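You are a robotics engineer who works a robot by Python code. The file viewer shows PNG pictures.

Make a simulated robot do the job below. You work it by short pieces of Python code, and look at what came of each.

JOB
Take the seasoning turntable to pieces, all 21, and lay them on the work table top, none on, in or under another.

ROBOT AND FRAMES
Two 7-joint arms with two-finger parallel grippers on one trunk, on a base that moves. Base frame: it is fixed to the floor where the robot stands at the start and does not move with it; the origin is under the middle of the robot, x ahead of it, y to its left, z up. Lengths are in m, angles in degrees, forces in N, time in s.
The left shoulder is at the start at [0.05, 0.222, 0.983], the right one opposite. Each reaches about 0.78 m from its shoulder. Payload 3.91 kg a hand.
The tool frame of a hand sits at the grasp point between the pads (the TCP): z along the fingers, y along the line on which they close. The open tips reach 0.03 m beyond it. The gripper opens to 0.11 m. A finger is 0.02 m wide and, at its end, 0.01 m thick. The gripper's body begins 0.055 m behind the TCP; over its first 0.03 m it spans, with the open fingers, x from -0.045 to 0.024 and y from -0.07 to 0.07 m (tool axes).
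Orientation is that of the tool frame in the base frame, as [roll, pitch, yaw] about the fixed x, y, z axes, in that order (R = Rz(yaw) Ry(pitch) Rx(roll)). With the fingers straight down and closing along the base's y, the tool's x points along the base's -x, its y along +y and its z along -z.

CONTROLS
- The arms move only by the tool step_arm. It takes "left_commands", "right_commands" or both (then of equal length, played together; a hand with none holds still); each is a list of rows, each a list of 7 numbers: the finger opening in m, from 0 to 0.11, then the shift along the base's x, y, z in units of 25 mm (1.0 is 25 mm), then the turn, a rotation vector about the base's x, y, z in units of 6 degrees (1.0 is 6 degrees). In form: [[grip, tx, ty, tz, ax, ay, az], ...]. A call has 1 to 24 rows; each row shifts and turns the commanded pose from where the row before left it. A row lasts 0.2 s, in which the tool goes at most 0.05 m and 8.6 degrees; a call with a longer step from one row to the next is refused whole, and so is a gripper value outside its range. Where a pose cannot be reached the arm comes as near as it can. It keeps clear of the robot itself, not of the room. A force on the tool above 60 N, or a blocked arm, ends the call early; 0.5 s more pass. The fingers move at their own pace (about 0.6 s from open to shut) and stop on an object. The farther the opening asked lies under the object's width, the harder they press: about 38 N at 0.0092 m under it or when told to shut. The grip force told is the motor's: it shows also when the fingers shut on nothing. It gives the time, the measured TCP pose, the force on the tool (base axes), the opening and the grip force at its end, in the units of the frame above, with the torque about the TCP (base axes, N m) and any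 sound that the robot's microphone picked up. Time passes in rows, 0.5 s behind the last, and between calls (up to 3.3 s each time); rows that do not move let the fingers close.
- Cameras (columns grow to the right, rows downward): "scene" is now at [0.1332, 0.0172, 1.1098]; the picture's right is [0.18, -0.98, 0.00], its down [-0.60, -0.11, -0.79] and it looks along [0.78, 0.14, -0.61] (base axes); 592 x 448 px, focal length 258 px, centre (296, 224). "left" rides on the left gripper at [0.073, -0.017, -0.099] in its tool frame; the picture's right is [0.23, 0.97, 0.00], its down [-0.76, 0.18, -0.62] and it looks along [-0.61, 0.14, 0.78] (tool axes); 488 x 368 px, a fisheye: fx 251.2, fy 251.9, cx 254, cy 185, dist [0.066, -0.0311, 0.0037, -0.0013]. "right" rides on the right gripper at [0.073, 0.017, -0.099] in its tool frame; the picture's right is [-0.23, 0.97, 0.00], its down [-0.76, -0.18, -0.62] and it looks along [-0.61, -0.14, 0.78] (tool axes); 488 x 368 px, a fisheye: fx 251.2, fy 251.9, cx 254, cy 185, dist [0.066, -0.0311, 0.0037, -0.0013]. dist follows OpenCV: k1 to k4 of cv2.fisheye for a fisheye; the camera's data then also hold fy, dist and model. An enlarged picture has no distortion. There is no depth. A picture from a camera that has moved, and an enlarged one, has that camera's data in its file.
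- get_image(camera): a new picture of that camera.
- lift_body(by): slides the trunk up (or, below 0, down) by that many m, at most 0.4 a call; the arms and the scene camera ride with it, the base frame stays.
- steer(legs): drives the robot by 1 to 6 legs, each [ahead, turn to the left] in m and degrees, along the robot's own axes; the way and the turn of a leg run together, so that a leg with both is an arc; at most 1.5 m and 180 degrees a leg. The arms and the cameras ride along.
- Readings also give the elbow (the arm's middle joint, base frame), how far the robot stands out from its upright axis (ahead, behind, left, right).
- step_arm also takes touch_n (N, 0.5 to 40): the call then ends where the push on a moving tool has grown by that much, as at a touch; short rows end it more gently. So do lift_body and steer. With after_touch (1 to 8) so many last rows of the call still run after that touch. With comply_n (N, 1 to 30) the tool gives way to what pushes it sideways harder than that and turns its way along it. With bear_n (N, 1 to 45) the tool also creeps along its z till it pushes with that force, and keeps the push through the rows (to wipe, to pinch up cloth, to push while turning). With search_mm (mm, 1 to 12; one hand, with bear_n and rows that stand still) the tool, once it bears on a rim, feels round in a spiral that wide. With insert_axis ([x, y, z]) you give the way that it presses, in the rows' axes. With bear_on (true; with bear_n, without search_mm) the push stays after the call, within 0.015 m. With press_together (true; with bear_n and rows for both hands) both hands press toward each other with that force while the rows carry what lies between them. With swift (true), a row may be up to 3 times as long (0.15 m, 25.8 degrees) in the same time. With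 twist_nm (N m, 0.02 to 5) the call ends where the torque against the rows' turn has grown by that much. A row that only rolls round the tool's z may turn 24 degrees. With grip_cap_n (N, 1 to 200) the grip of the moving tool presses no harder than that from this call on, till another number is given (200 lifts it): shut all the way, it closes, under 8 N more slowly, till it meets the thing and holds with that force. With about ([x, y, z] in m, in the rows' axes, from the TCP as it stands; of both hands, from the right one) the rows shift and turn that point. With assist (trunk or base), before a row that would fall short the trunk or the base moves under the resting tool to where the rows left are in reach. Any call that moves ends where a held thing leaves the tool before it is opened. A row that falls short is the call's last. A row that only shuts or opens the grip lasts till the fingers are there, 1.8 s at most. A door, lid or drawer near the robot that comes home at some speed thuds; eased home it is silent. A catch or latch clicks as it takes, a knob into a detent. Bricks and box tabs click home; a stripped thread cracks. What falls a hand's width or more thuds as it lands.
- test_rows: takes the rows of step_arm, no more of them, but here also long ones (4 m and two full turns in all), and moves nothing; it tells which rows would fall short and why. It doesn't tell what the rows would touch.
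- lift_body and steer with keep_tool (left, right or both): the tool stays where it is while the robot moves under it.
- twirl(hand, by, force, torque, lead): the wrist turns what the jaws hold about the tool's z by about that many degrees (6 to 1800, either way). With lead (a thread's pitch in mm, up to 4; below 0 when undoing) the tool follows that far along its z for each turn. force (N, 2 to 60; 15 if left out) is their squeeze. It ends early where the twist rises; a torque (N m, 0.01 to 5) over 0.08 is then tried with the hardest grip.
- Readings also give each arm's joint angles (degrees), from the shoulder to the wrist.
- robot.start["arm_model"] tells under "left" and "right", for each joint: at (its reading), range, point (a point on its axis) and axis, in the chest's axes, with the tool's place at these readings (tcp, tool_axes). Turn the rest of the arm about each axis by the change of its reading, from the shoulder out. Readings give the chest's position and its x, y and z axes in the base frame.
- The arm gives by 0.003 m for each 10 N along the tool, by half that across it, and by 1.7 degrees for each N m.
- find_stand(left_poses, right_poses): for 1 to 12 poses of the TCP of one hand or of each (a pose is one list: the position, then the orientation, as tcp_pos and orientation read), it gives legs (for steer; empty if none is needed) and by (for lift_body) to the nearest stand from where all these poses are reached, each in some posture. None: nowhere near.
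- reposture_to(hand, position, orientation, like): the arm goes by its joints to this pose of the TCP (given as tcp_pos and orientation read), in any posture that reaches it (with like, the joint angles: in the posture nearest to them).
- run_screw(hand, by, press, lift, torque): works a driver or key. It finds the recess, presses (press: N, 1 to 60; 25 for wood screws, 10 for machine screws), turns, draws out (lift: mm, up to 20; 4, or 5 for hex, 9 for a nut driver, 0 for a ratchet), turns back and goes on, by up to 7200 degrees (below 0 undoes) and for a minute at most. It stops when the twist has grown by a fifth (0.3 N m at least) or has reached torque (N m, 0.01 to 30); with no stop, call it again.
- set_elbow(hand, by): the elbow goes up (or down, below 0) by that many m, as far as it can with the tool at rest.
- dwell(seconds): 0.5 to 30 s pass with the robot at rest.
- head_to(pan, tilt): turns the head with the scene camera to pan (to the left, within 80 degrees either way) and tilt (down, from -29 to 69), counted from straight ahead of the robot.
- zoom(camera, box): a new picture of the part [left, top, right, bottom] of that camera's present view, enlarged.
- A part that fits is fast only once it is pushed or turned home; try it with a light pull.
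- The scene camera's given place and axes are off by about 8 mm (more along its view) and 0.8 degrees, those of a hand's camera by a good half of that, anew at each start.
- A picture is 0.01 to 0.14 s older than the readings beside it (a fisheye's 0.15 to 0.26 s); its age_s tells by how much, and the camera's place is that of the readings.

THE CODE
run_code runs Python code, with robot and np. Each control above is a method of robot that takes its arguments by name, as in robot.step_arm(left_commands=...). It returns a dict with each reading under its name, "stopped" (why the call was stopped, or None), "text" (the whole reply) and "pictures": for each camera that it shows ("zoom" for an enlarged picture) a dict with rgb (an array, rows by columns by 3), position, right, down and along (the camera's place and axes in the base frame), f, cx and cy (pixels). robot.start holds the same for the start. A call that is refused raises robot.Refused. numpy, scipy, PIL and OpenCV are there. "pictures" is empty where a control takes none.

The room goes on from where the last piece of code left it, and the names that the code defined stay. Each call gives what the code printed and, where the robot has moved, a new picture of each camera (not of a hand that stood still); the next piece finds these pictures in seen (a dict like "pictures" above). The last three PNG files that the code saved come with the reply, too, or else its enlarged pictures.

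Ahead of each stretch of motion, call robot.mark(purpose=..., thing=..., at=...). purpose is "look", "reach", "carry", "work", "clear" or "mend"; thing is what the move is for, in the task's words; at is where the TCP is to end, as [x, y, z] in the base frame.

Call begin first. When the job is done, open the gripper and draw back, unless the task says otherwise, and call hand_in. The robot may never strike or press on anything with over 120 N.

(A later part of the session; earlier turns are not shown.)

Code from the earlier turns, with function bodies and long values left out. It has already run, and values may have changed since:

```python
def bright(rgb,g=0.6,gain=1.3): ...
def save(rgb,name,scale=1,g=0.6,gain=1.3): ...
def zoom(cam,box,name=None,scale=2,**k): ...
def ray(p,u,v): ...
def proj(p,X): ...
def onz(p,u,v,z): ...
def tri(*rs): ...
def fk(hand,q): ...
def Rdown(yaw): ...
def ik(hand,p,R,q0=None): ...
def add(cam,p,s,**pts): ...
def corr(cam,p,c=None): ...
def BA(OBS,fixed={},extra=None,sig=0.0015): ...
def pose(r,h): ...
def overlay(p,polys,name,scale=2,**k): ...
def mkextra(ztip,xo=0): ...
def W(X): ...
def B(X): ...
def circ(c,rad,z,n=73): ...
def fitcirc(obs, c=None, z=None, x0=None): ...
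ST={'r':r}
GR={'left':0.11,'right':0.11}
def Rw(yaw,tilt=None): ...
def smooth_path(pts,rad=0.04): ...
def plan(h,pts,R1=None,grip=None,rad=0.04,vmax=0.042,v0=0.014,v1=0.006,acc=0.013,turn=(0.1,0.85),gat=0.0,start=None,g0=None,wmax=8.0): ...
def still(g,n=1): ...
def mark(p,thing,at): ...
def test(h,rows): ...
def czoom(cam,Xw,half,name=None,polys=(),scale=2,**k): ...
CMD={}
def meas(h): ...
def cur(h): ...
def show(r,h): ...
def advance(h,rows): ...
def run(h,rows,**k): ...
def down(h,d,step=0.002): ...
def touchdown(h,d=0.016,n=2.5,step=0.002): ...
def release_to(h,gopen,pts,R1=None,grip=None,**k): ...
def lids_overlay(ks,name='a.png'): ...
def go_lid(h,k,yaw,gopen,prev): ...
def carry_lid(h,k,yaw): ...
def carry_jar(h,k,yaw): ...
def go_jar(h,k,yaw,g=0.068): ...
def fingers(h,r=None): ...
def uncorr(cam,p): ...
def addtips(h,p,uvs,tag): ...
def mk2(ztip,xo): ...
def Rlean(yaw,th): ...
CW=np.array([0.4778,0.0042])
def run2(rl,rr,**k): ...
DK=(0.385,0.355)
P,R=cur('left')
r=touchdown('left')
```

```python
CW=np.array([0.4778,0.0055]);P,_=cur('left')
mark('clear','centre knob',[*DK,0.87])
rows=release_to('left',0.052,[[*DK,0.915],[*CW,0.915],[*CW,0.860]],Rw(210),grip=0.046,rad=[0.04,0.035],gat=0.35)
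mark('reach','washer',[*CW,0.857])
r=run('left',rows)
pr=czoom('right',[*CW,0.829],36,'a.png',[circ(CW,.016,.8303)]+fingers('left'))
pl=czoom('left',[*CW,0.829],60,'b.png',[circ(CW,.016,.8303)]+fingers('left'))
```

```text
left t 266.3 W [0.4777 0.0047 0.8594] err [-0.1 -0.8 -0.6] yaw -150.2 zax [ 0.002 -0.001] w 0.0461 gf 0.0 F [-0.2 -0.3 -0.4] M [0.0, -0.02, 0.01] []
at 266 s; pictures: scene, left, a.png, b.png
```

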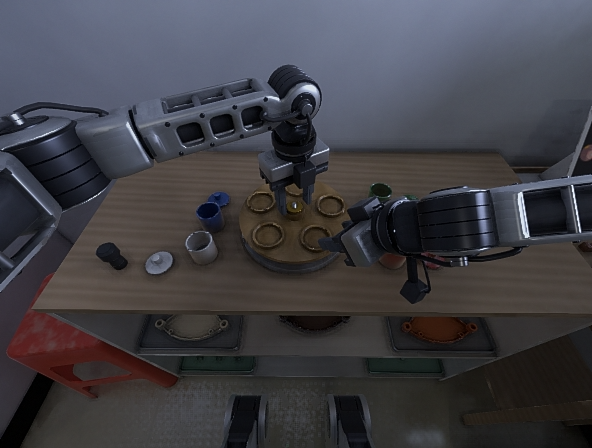

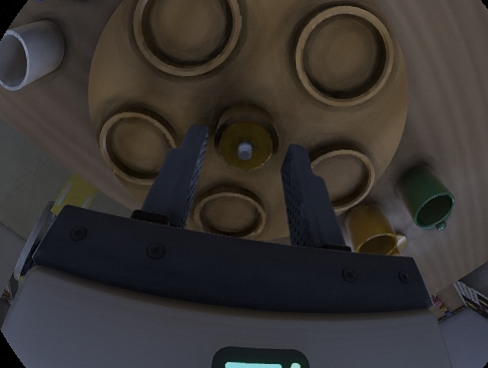

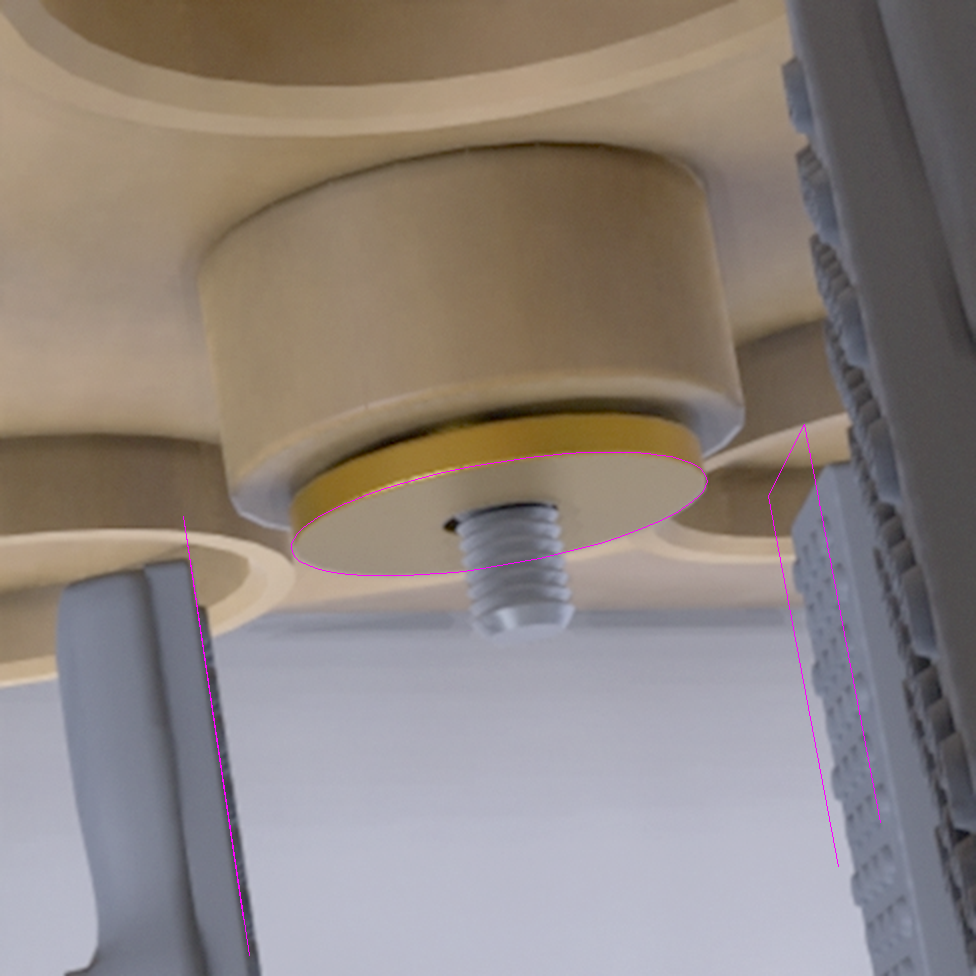

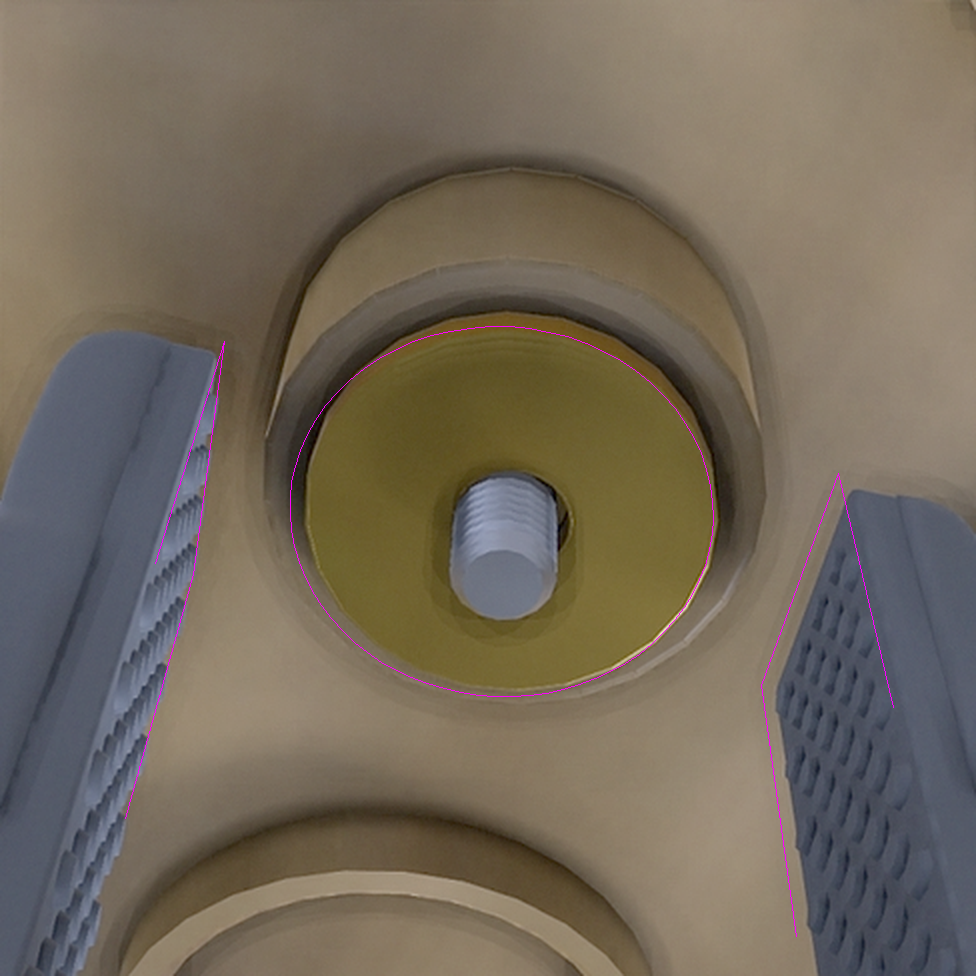

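```python
r=run('left',[[0.046,0,0,-0.0025/0.025,0,0,0]]*2)
pr=czoom('right',[*CW,0.829],36,'a.png',[circ(CW,.016,.8303)]+fingers('left'))
```

```text
left t 267.0 W [0.4788 0.0042 0.8555] err [ 1.  -1.3  0.5] yaw -150.3 zax [ 0.005 -0.001] w 0.0461 gf 0.0 F [0.  0.2 0.7] M [-0.02, -0.01, 0.0] []
at 267 s; pictures: scene, left, a.png
```

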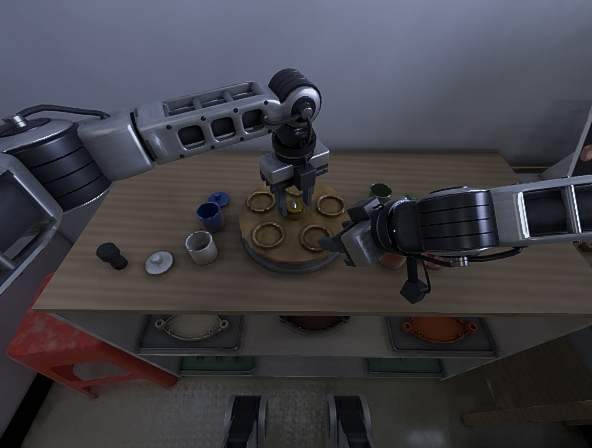

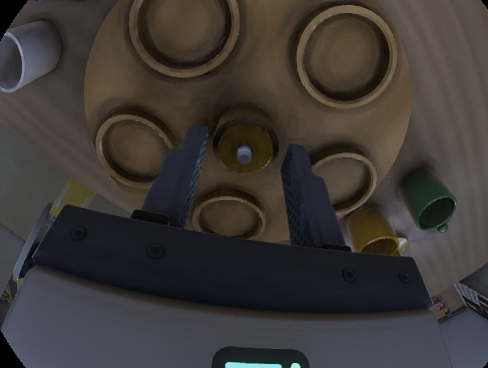

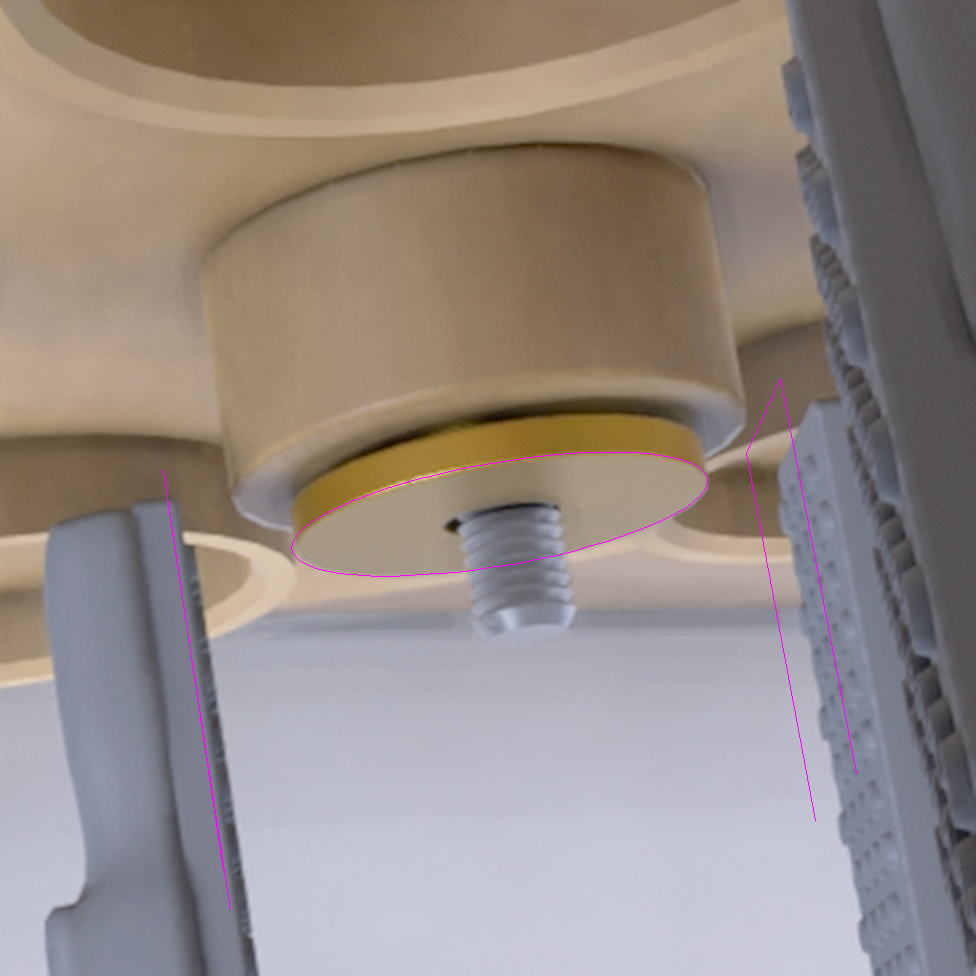

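```python
DW=(0.34,0.225)
r=run('left',still(0,1),grip_cap_n=20)
assert 0.028<r['left_gripper_width']<0.0335
mark('carry','washer',[*DW,0.787])
P,R=cur('left')
r=run('left',plan('left',[P+[0,0,0.04],[*DW,0.895],[*DW,0.795]],Rw(195),rad=[0.022,0.04],v0=0.005,turn=(0.2,0.8)))
assert 0.028<r['left_gripper_width']<0.0335
r=touchdown('left')
pl=czoom('left',[*DW,0.762],60,'b.png')
ps=czoom('scene',[*CW,0.82],40,'a.png',[circ(CW,.02,.826),circ(CW,.004,.839)])
```

```text
left t 267.9 W [0.4788 0.0042 0.8554] err [ 1.  -1.3  0.4] yaw -150.3 zax [ 0.005 -0.001] w 0.0371 gf 18.4 F [ 0.1  0.1 -0.7] M [-0.01, -0.03, 0.01] []
Traceback (most recent call last):
  File "code50", line 4, in <module>
    assert 0.028<r['left_gripper_width']<0.0335
           ^^^^^^^^^^^^^^^^^^^^^^^^^^^^^^^^^^^^
AssertionError
at 268 s; pictures: scene, left
```

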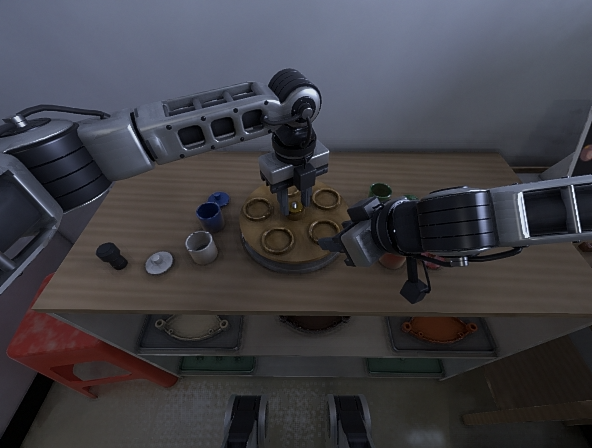

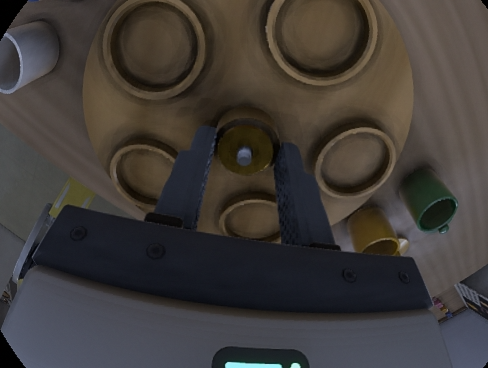

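```python
pr=czoom('right',[*CW,0.829],36,'a.png',[circ(CW,.016,.8303)]+fingers('left'))
```

```text
at 268 s; pictures: a.png
```

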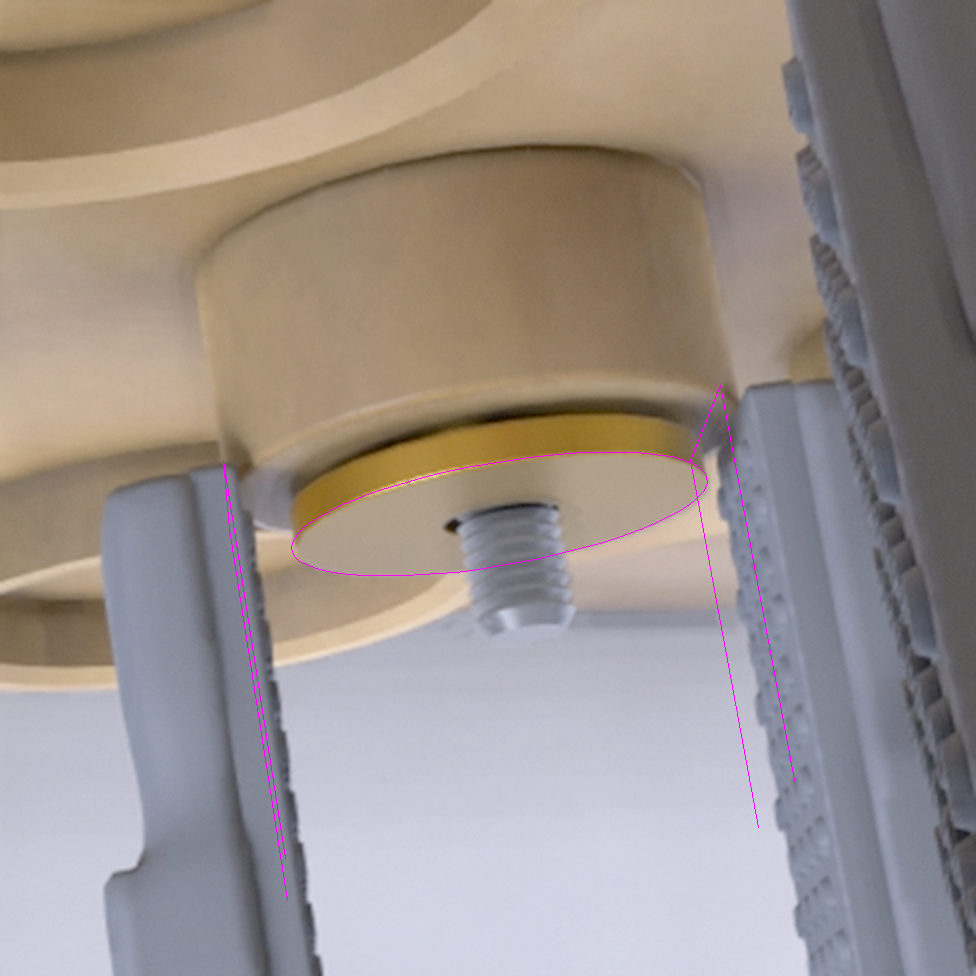

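```python
mark('mend','washer',[*CW,0.8572])
r=run('left',still(0.042,1)+[[0.042,0,0,0.0021/0.025,0,0,0]]+still(0.042,2)+still(0,1))
pr=czoom('right',[*CW,0.829],36,'a.png',[circ(CW,.016,.8303)]+fingers('left'))
```

```text
left t 270.1 W [0.4773 0.0049 0.8589] err [-0.5 -0.6  1.8] yaw -150.3 zax [0.004 0.   ] w 0.0309 gf 18.2 F [ 0.1  0.3 -0.2] M [-0.02, -0.01, 0.0] []
at 270 s; pictures: scene, left, a.png
```

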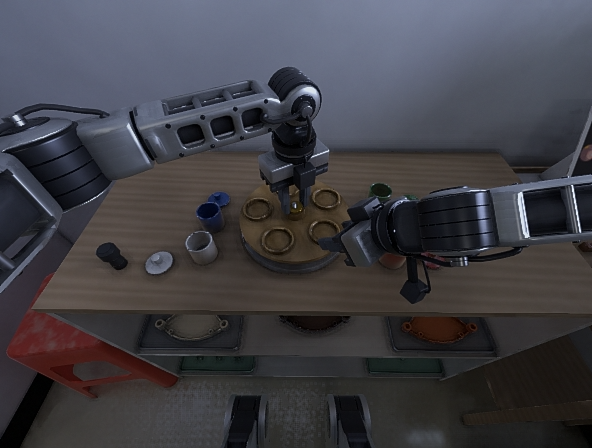

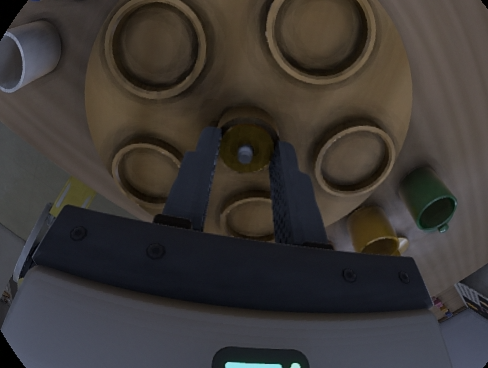

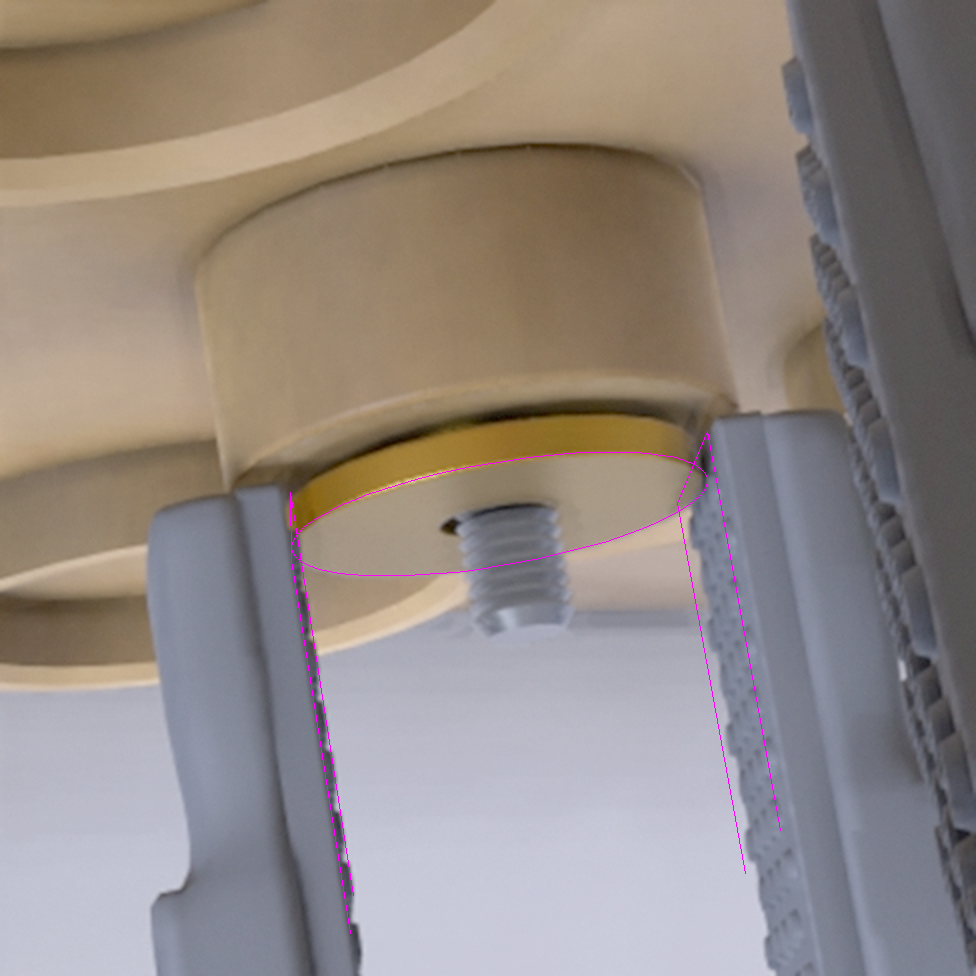

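```python
mark('carry','washer',[*DW,0.789])
P,R=cur('left')
r=run('left',plan('left',[P+[0,0,0.04],[*DW,0.895],[*DW,0.796]],Rw(195),rad=[0.022,0.04],v0=0.005,turn=(0.2,0.8)))
assert 0.028<r['left_gripper_width']<0.0335
r=touchdown('left')
pl=czoom('left',[*DW,0.762],60,'b.png')
ps=czoom('scene',[*CW,0.82],40,'a.png',[circ(CW,.02,.826),circ(CW,.004,.839)])
```

```text
left t 273.1 W [0.3399 0.2254 0.7955] err [-0.1  0.4 -0.5] yaw -165.1 zax [-0.  0.] w 0.0309 gf 18.2 F [-0.5  0.  -1.2] M [-0.01, -0.06, -0.04] []
left t 274.6 W [0.341  0.2236 0.7891] err [0. 0. 0.] yaw -165.0 zax [-0.  0.] w 0.0309 gf 17.3 F [0.2 0.3 0.2] M [0.0, -0.04, 0.02] ["stopped in row 5 (left hand): the force on the tool changed by as much as was asked; the commanded pose now lies on the row's line, as far along as the tool got"]
at 275 s; pictures: scene, left, b.png, a.png
```

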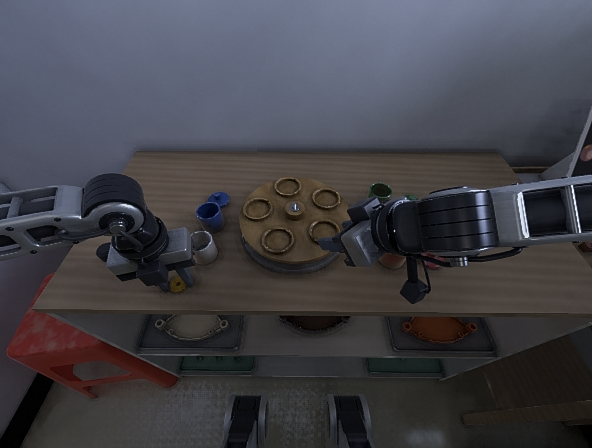

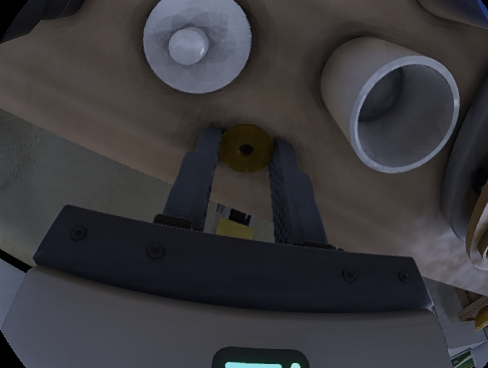

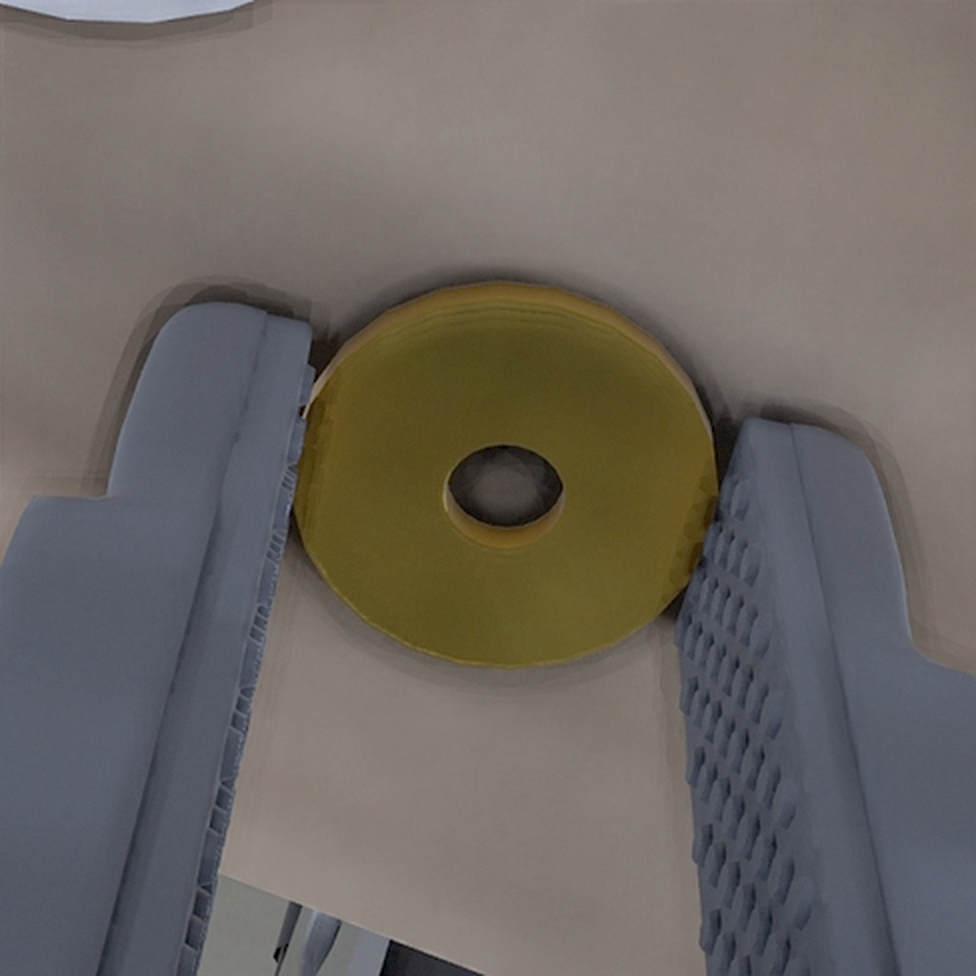

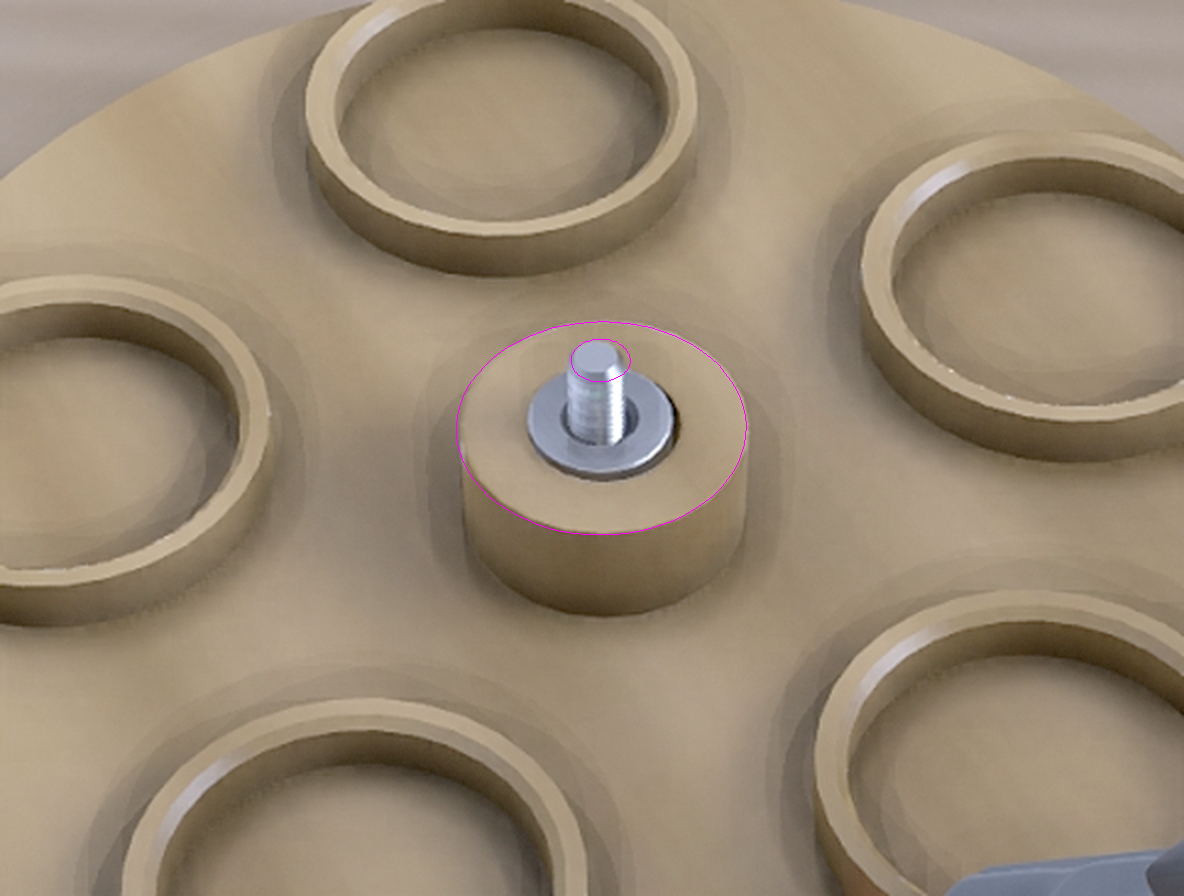

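```python
mark('clear','washer',[0.36,0.23,0.91])
r=run('left',release_to('left',0.046,[[*DW,0.86],[0.36,0.23,0.91]],rad=0.03))
CW=np.array([0.4778,0.0052]);ZP=0.843
mark('reach','turntable plate',[*CW,ZP])
rows=plan('right',[[0.42,-0.04,0.91],[*CW,0.91],[*CW,ZP]],Rw(-30),grip=0.054,rad=[0.04,0.035],turn=(0.05,0.72));print(len(rows));test('right',rows)
r=run('right',rows+still(0.054,1))
pr=czoom('right',[*CW,0.82],70,'a.png',[circ(CW,.0195,.826)]+fingers('right'))
```

```text
left t 276.9 W [0.3593 0.229  0.9099] err [-0.7 -1.  -0.1] yaw -165.0 zax [-0.  0.] w 0.046 gf 0.0 F [ 0.5  0.4 -0.3] M [-0.04, 0.02, -0.01] []
15
every row is in reach
right t 280.3 W [0.4768 0.007  0.8432] err [-1.   1.8  0.2] yaw -30.1 zax [ 0.001 -0.002] w 0.0541 gf 0.1 F [-0.3  0.2  0.2] M [0.01, 0.0, -0.02] []
at 280 s; pictures: scene, right, left, a.png
```

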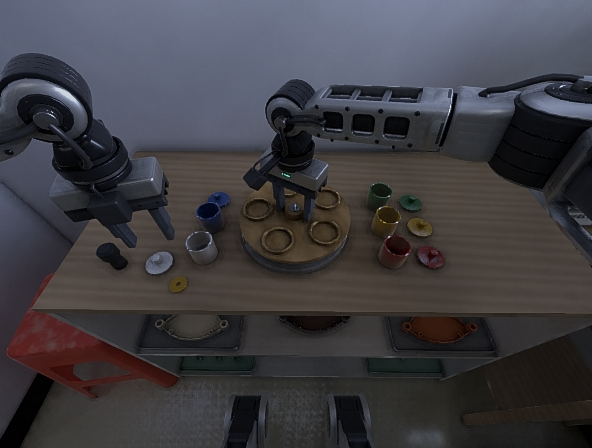

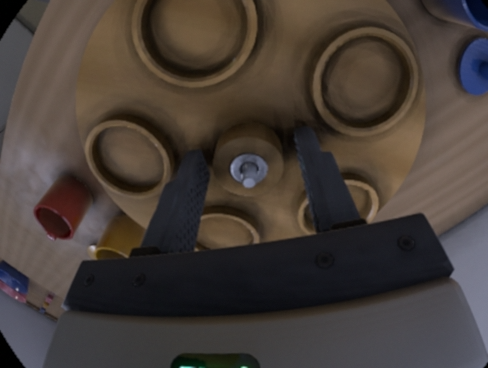

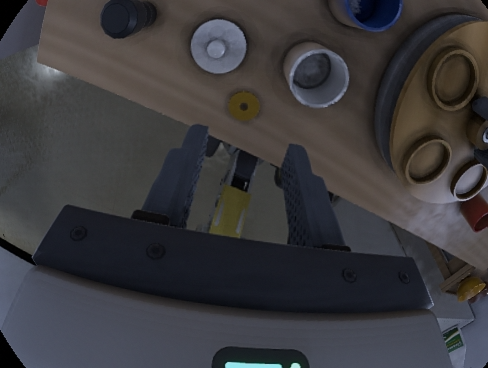

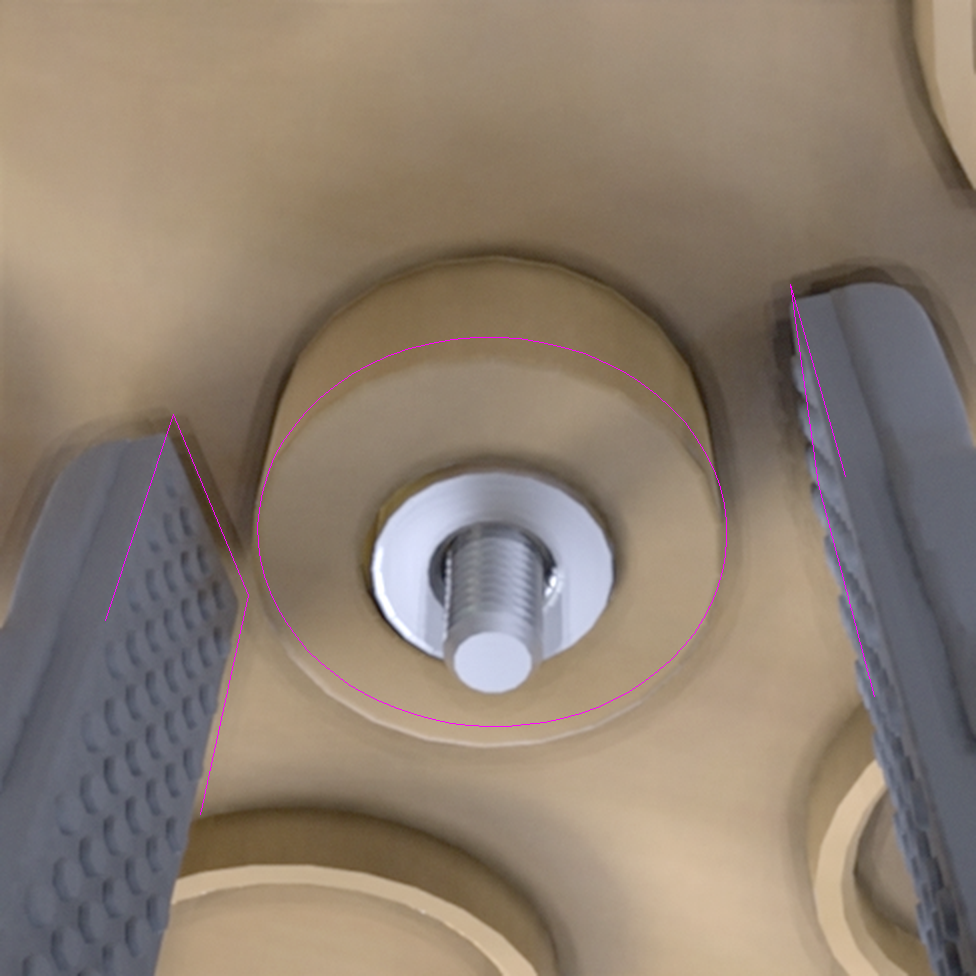

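```python
DP=(0.55,-0.445)
mark('carry','turntable plate',[*DP,0.80])
r=run('right',still(0,1),grip_cap_n=38)
r=run('right',plan('right',[[*CW,ZP+0.062]],vmax=0.008,v0=0.004,acc=0.002)+still(0,1))
pr=czoom('right',[*CW,0.88],70,'a.png')
ps=czoom('scene',[*CW,0.81],80,'b.png')
```

```text
right t 281.3 W [0.477  0.0069 0.8433] err [-0.8  1.7  0.3] yaw -30.1 zax [-0.    -0.004] w 0.0391 gf 37.6 F [-0.1 -0.1 -0.6] M [-0.01, 0.02, -0.02] []
right t 283.9 W [0.4757 0.0051 0.9042] err [-2.1 -0.1 -0.8] yaw -30.1 zax [-0.    -0.004] w 0.0391 gf 37.6 F [-0.3  0.4 -2.6] M [-0.02, 0.0, 0.01] []
at 284 s; pictures: scene, right, a.png, b.png
```

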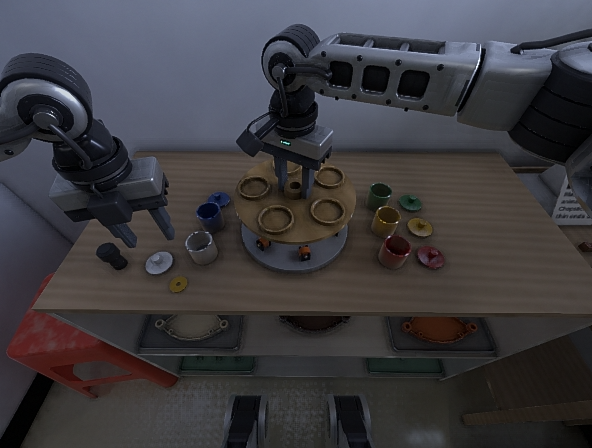

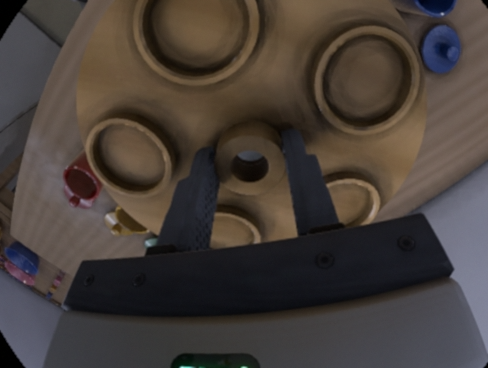

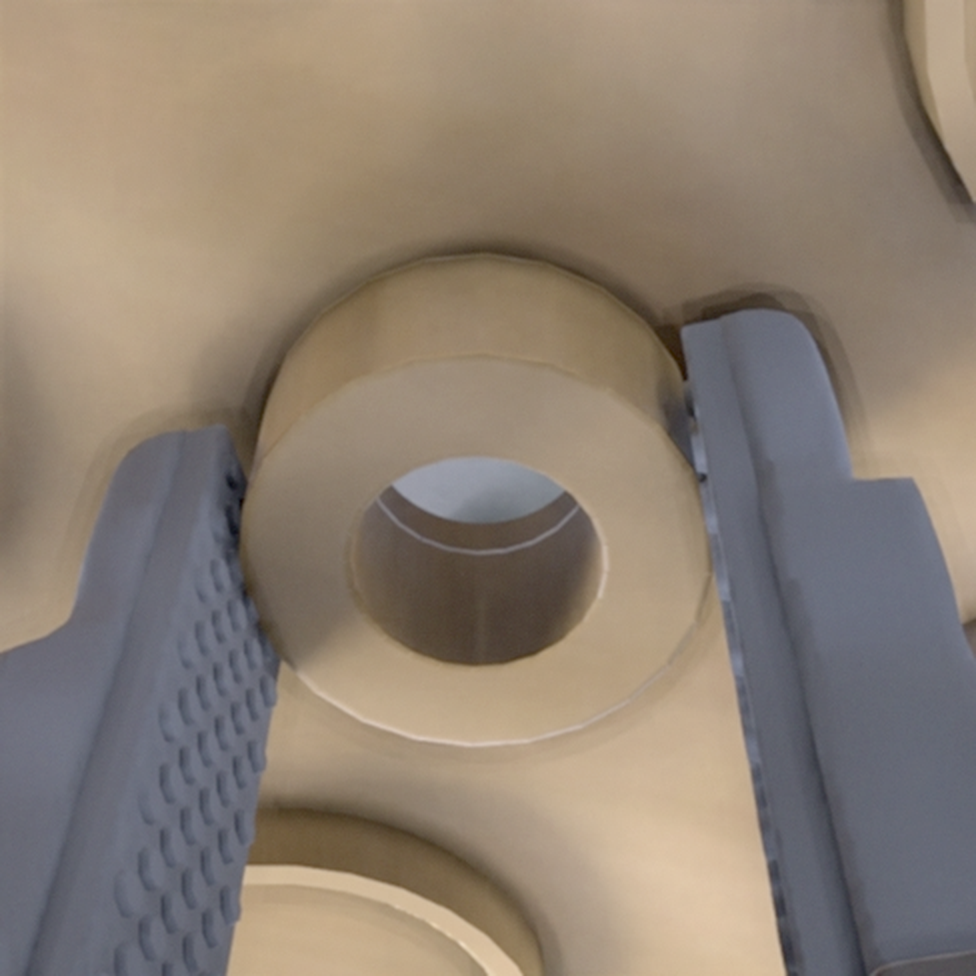

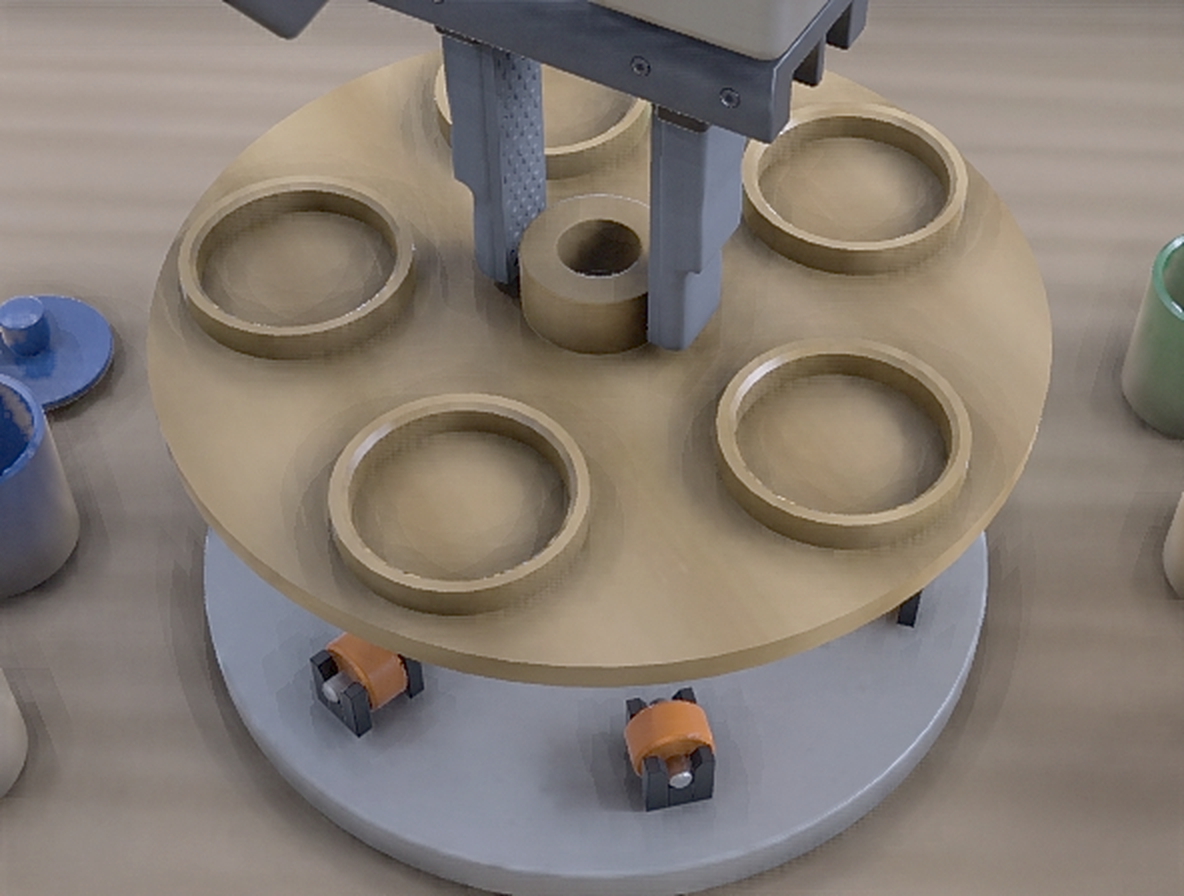

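```python
rows=plan('right',[[*DP,ZP+0.062],[*DP,0.812]],Rw(-55),rad=0.055,vmax=0.036,acc=0.009);test('right',rows)
r=run('right',rows)
r=touchdown('right',d=0.022,n=3.5)
ps=czoom('scene',[*CW,0.79],62,'a.png')
pp=czoom('scene',[*DP,0.77],80,'b.png')
```

```text
every row is in reach
right t 288.2 W [ 0.55   -0.4462  0.8106] err [-0.  -1.2 -1.4] yaw -55.1 zax [ 0.002 -0.003] w 0.0391 gf 38.4 F [ 0.2  0.6 -2.9] M [0.02, 0.01, 0.0] []
right t 290.0 W [ 0.5491 -0.4455  0.803 ] err [0. 0. 0.] yaw -55.1 zax [ 0.002 -0.003] w 0.0391 gf 38.1 F [-0.1 -0.1 -2.3] M [-0.06, 0.07, -0.02] ["stopped in row 7 (right hand): the force on the tool changed by as much as was asked; the commanded pose now lies on the row's line, as far along as the tool got"]
at 290 s; pictures: scene, right, a.png, b.png
```

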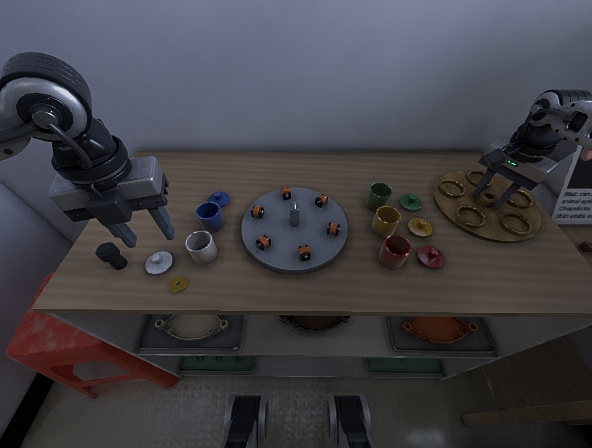

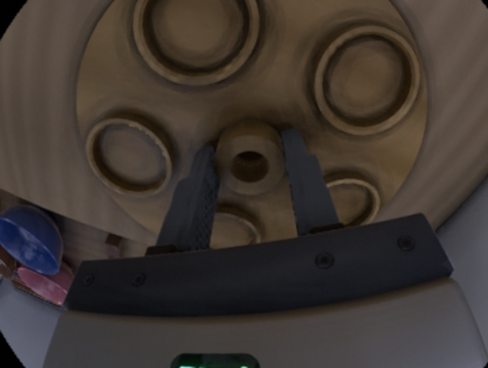

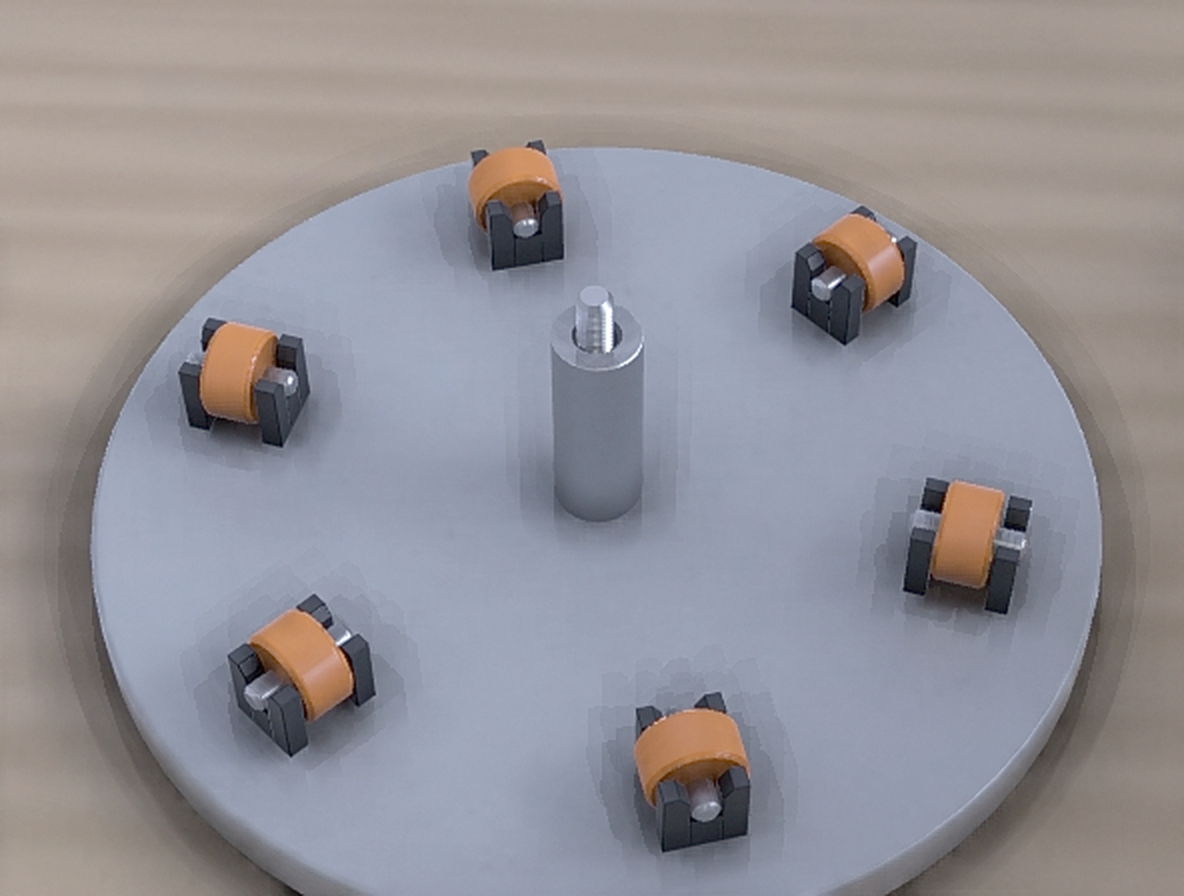

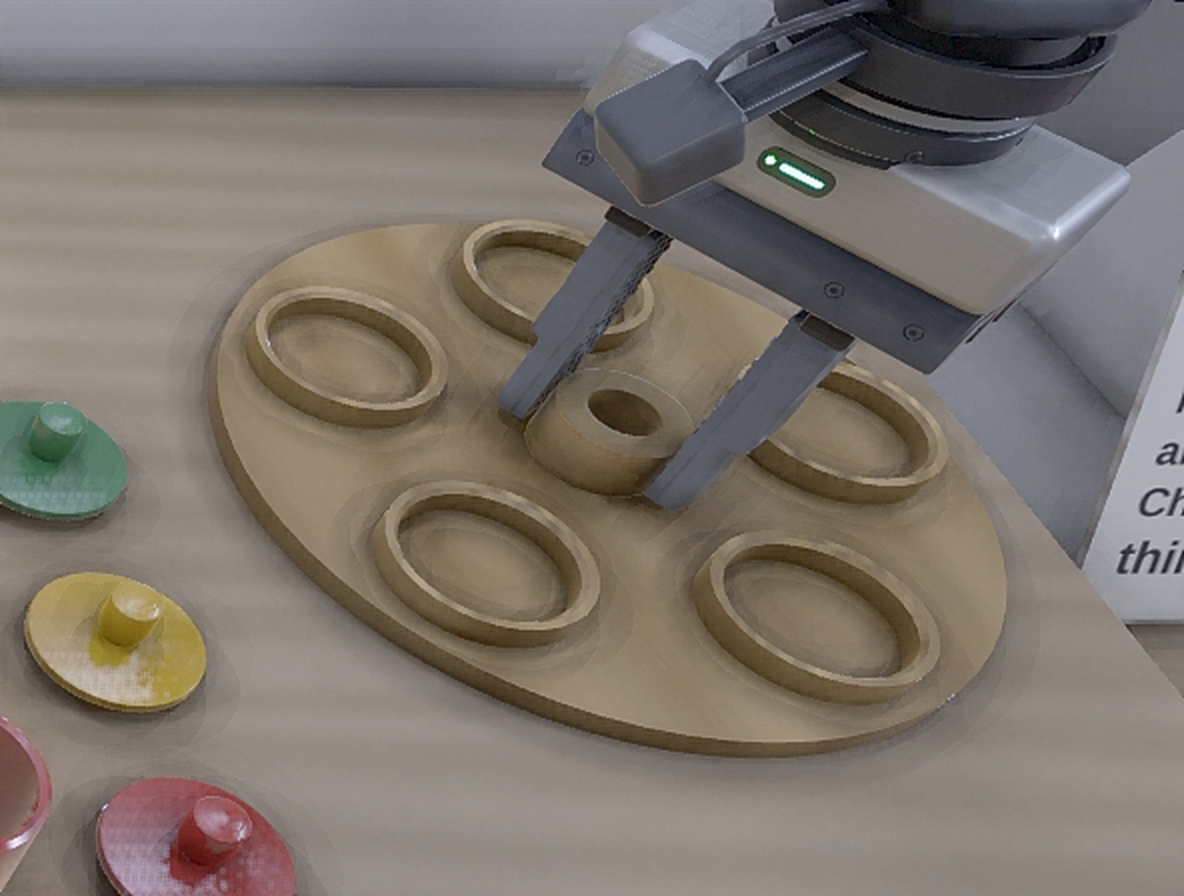

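```python
ps0=ps
ends=[((525,227),None),((820,291),(893,241)),((914,519),(1024,543)),((706,811),None),((256,697),(344,633)),((191,360),(291,383))]
for z in (0.789,0.792):
  print(z)
  for a_,b_ in ends:
    for e in (a_,b_):
        if e: q=W(onz(ps0,e[0]/2-.5,e[1]/2-.5,z))[:2]-CW;print('  ',e,q,round(np.linalg.norm(q),4),round(np.degrees(np.arctan2(q[1],q[0])),1))
print(fitcirc([('scene',uncorr('scene',ps0),2,[(92,540),(1101,540),(600,148),(300,216),(900,220),(160,755),(1035,745),(330,885),(870,885)])],x0=[*B([*CW,0])[:2],.115,.777],c=None,z=0.777),B([*CW,0]))
print('sleeve top',W(onz(ps0,597/2-.5,334/2-.5,0.8273)),'stud',W(onz(ps0,593/2-.5,296/2-.5,0.8393)))
print(fitcirc([('scene',uncorr('scene',ps0),2,[(555,485),(641,485),(598,520)])],c=B([*CW,0]),x0=[0,0,.01,.777]))
pa=czoom('scene',[CW[0]-0.02,CW[1]-0.08,0.79],18,'a.png')
pb=czoom('scene',[CW[0]-0.08,CW[1]-0.02,0.79],18,'b.png')
pc=czoom('left',[*CW,0.79],70,'c.png')
```

```text
0.789
   (525, 227) [0.072  0.0188] 0.0744 14.7
   (820, 291) [ 0.0505 -0.0516] 0.0722 -45.6
   (893, 241) [ 0.0672 -0.0701] 0.0971 -46.2
   (914, 519) [-0.0187 -0.0688] 0.0713 -105.2
   (1024, 543) [-0.0254 -0.0922] 0.0957 -105.4
   (706, 811) [-0.0936 -0.0218] 0.0961 -166.9
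   (256, 697) [-0.0662  0.0709] 0.097 133.0
   (344, 633) [-0.0498  0.0539] 0.0733 132.7
   (191, 360) [0.0283 0.095 ] 0.0991 73.4
   (291, 383) [0.0211 0.0712] 0.0743 73.5
0.792
   (525, 227) [0.0689 0.0187] 0.0714 15.2
   (820, 291) [ 0.0476 -0.0513] 0.07 -47.1
   (893, 241) [ 0.0642 -0.0696] 0.0947 -47.3
   (914, 519) [-0.0211 -0.0684] 0.0716 -107.2
   (1024, 543) [-0.0277 -0.0916] 0.0957 -106.8
   (706, 811) [-0.0955 -0.0217] 0.0979 -167.2
   (256, 697) [-0.0682  0.0704] 0.098 134.1
   (344, 633) [-0.0519  0.0534] 0.0745 134.2
   (191, 360) [0.0255 0.0943] 0.0977 74.9
   (291, 383) [0.0184 0.0707] 0.0731 75.4
(array([0.6632, 0.3452, 0.1152, 0.777 ]), 0.0015) [0.6648 0.3445 0.    ]
sleeve top [0.4786 0.0057 0.8273] stud [0.4782 0.0064 0.8393]
(array([0.6648, 0.3445, 0.0098, 0.7774]), 0.0007)
at 290 s; pictures: a.png, b.png, c.png
```

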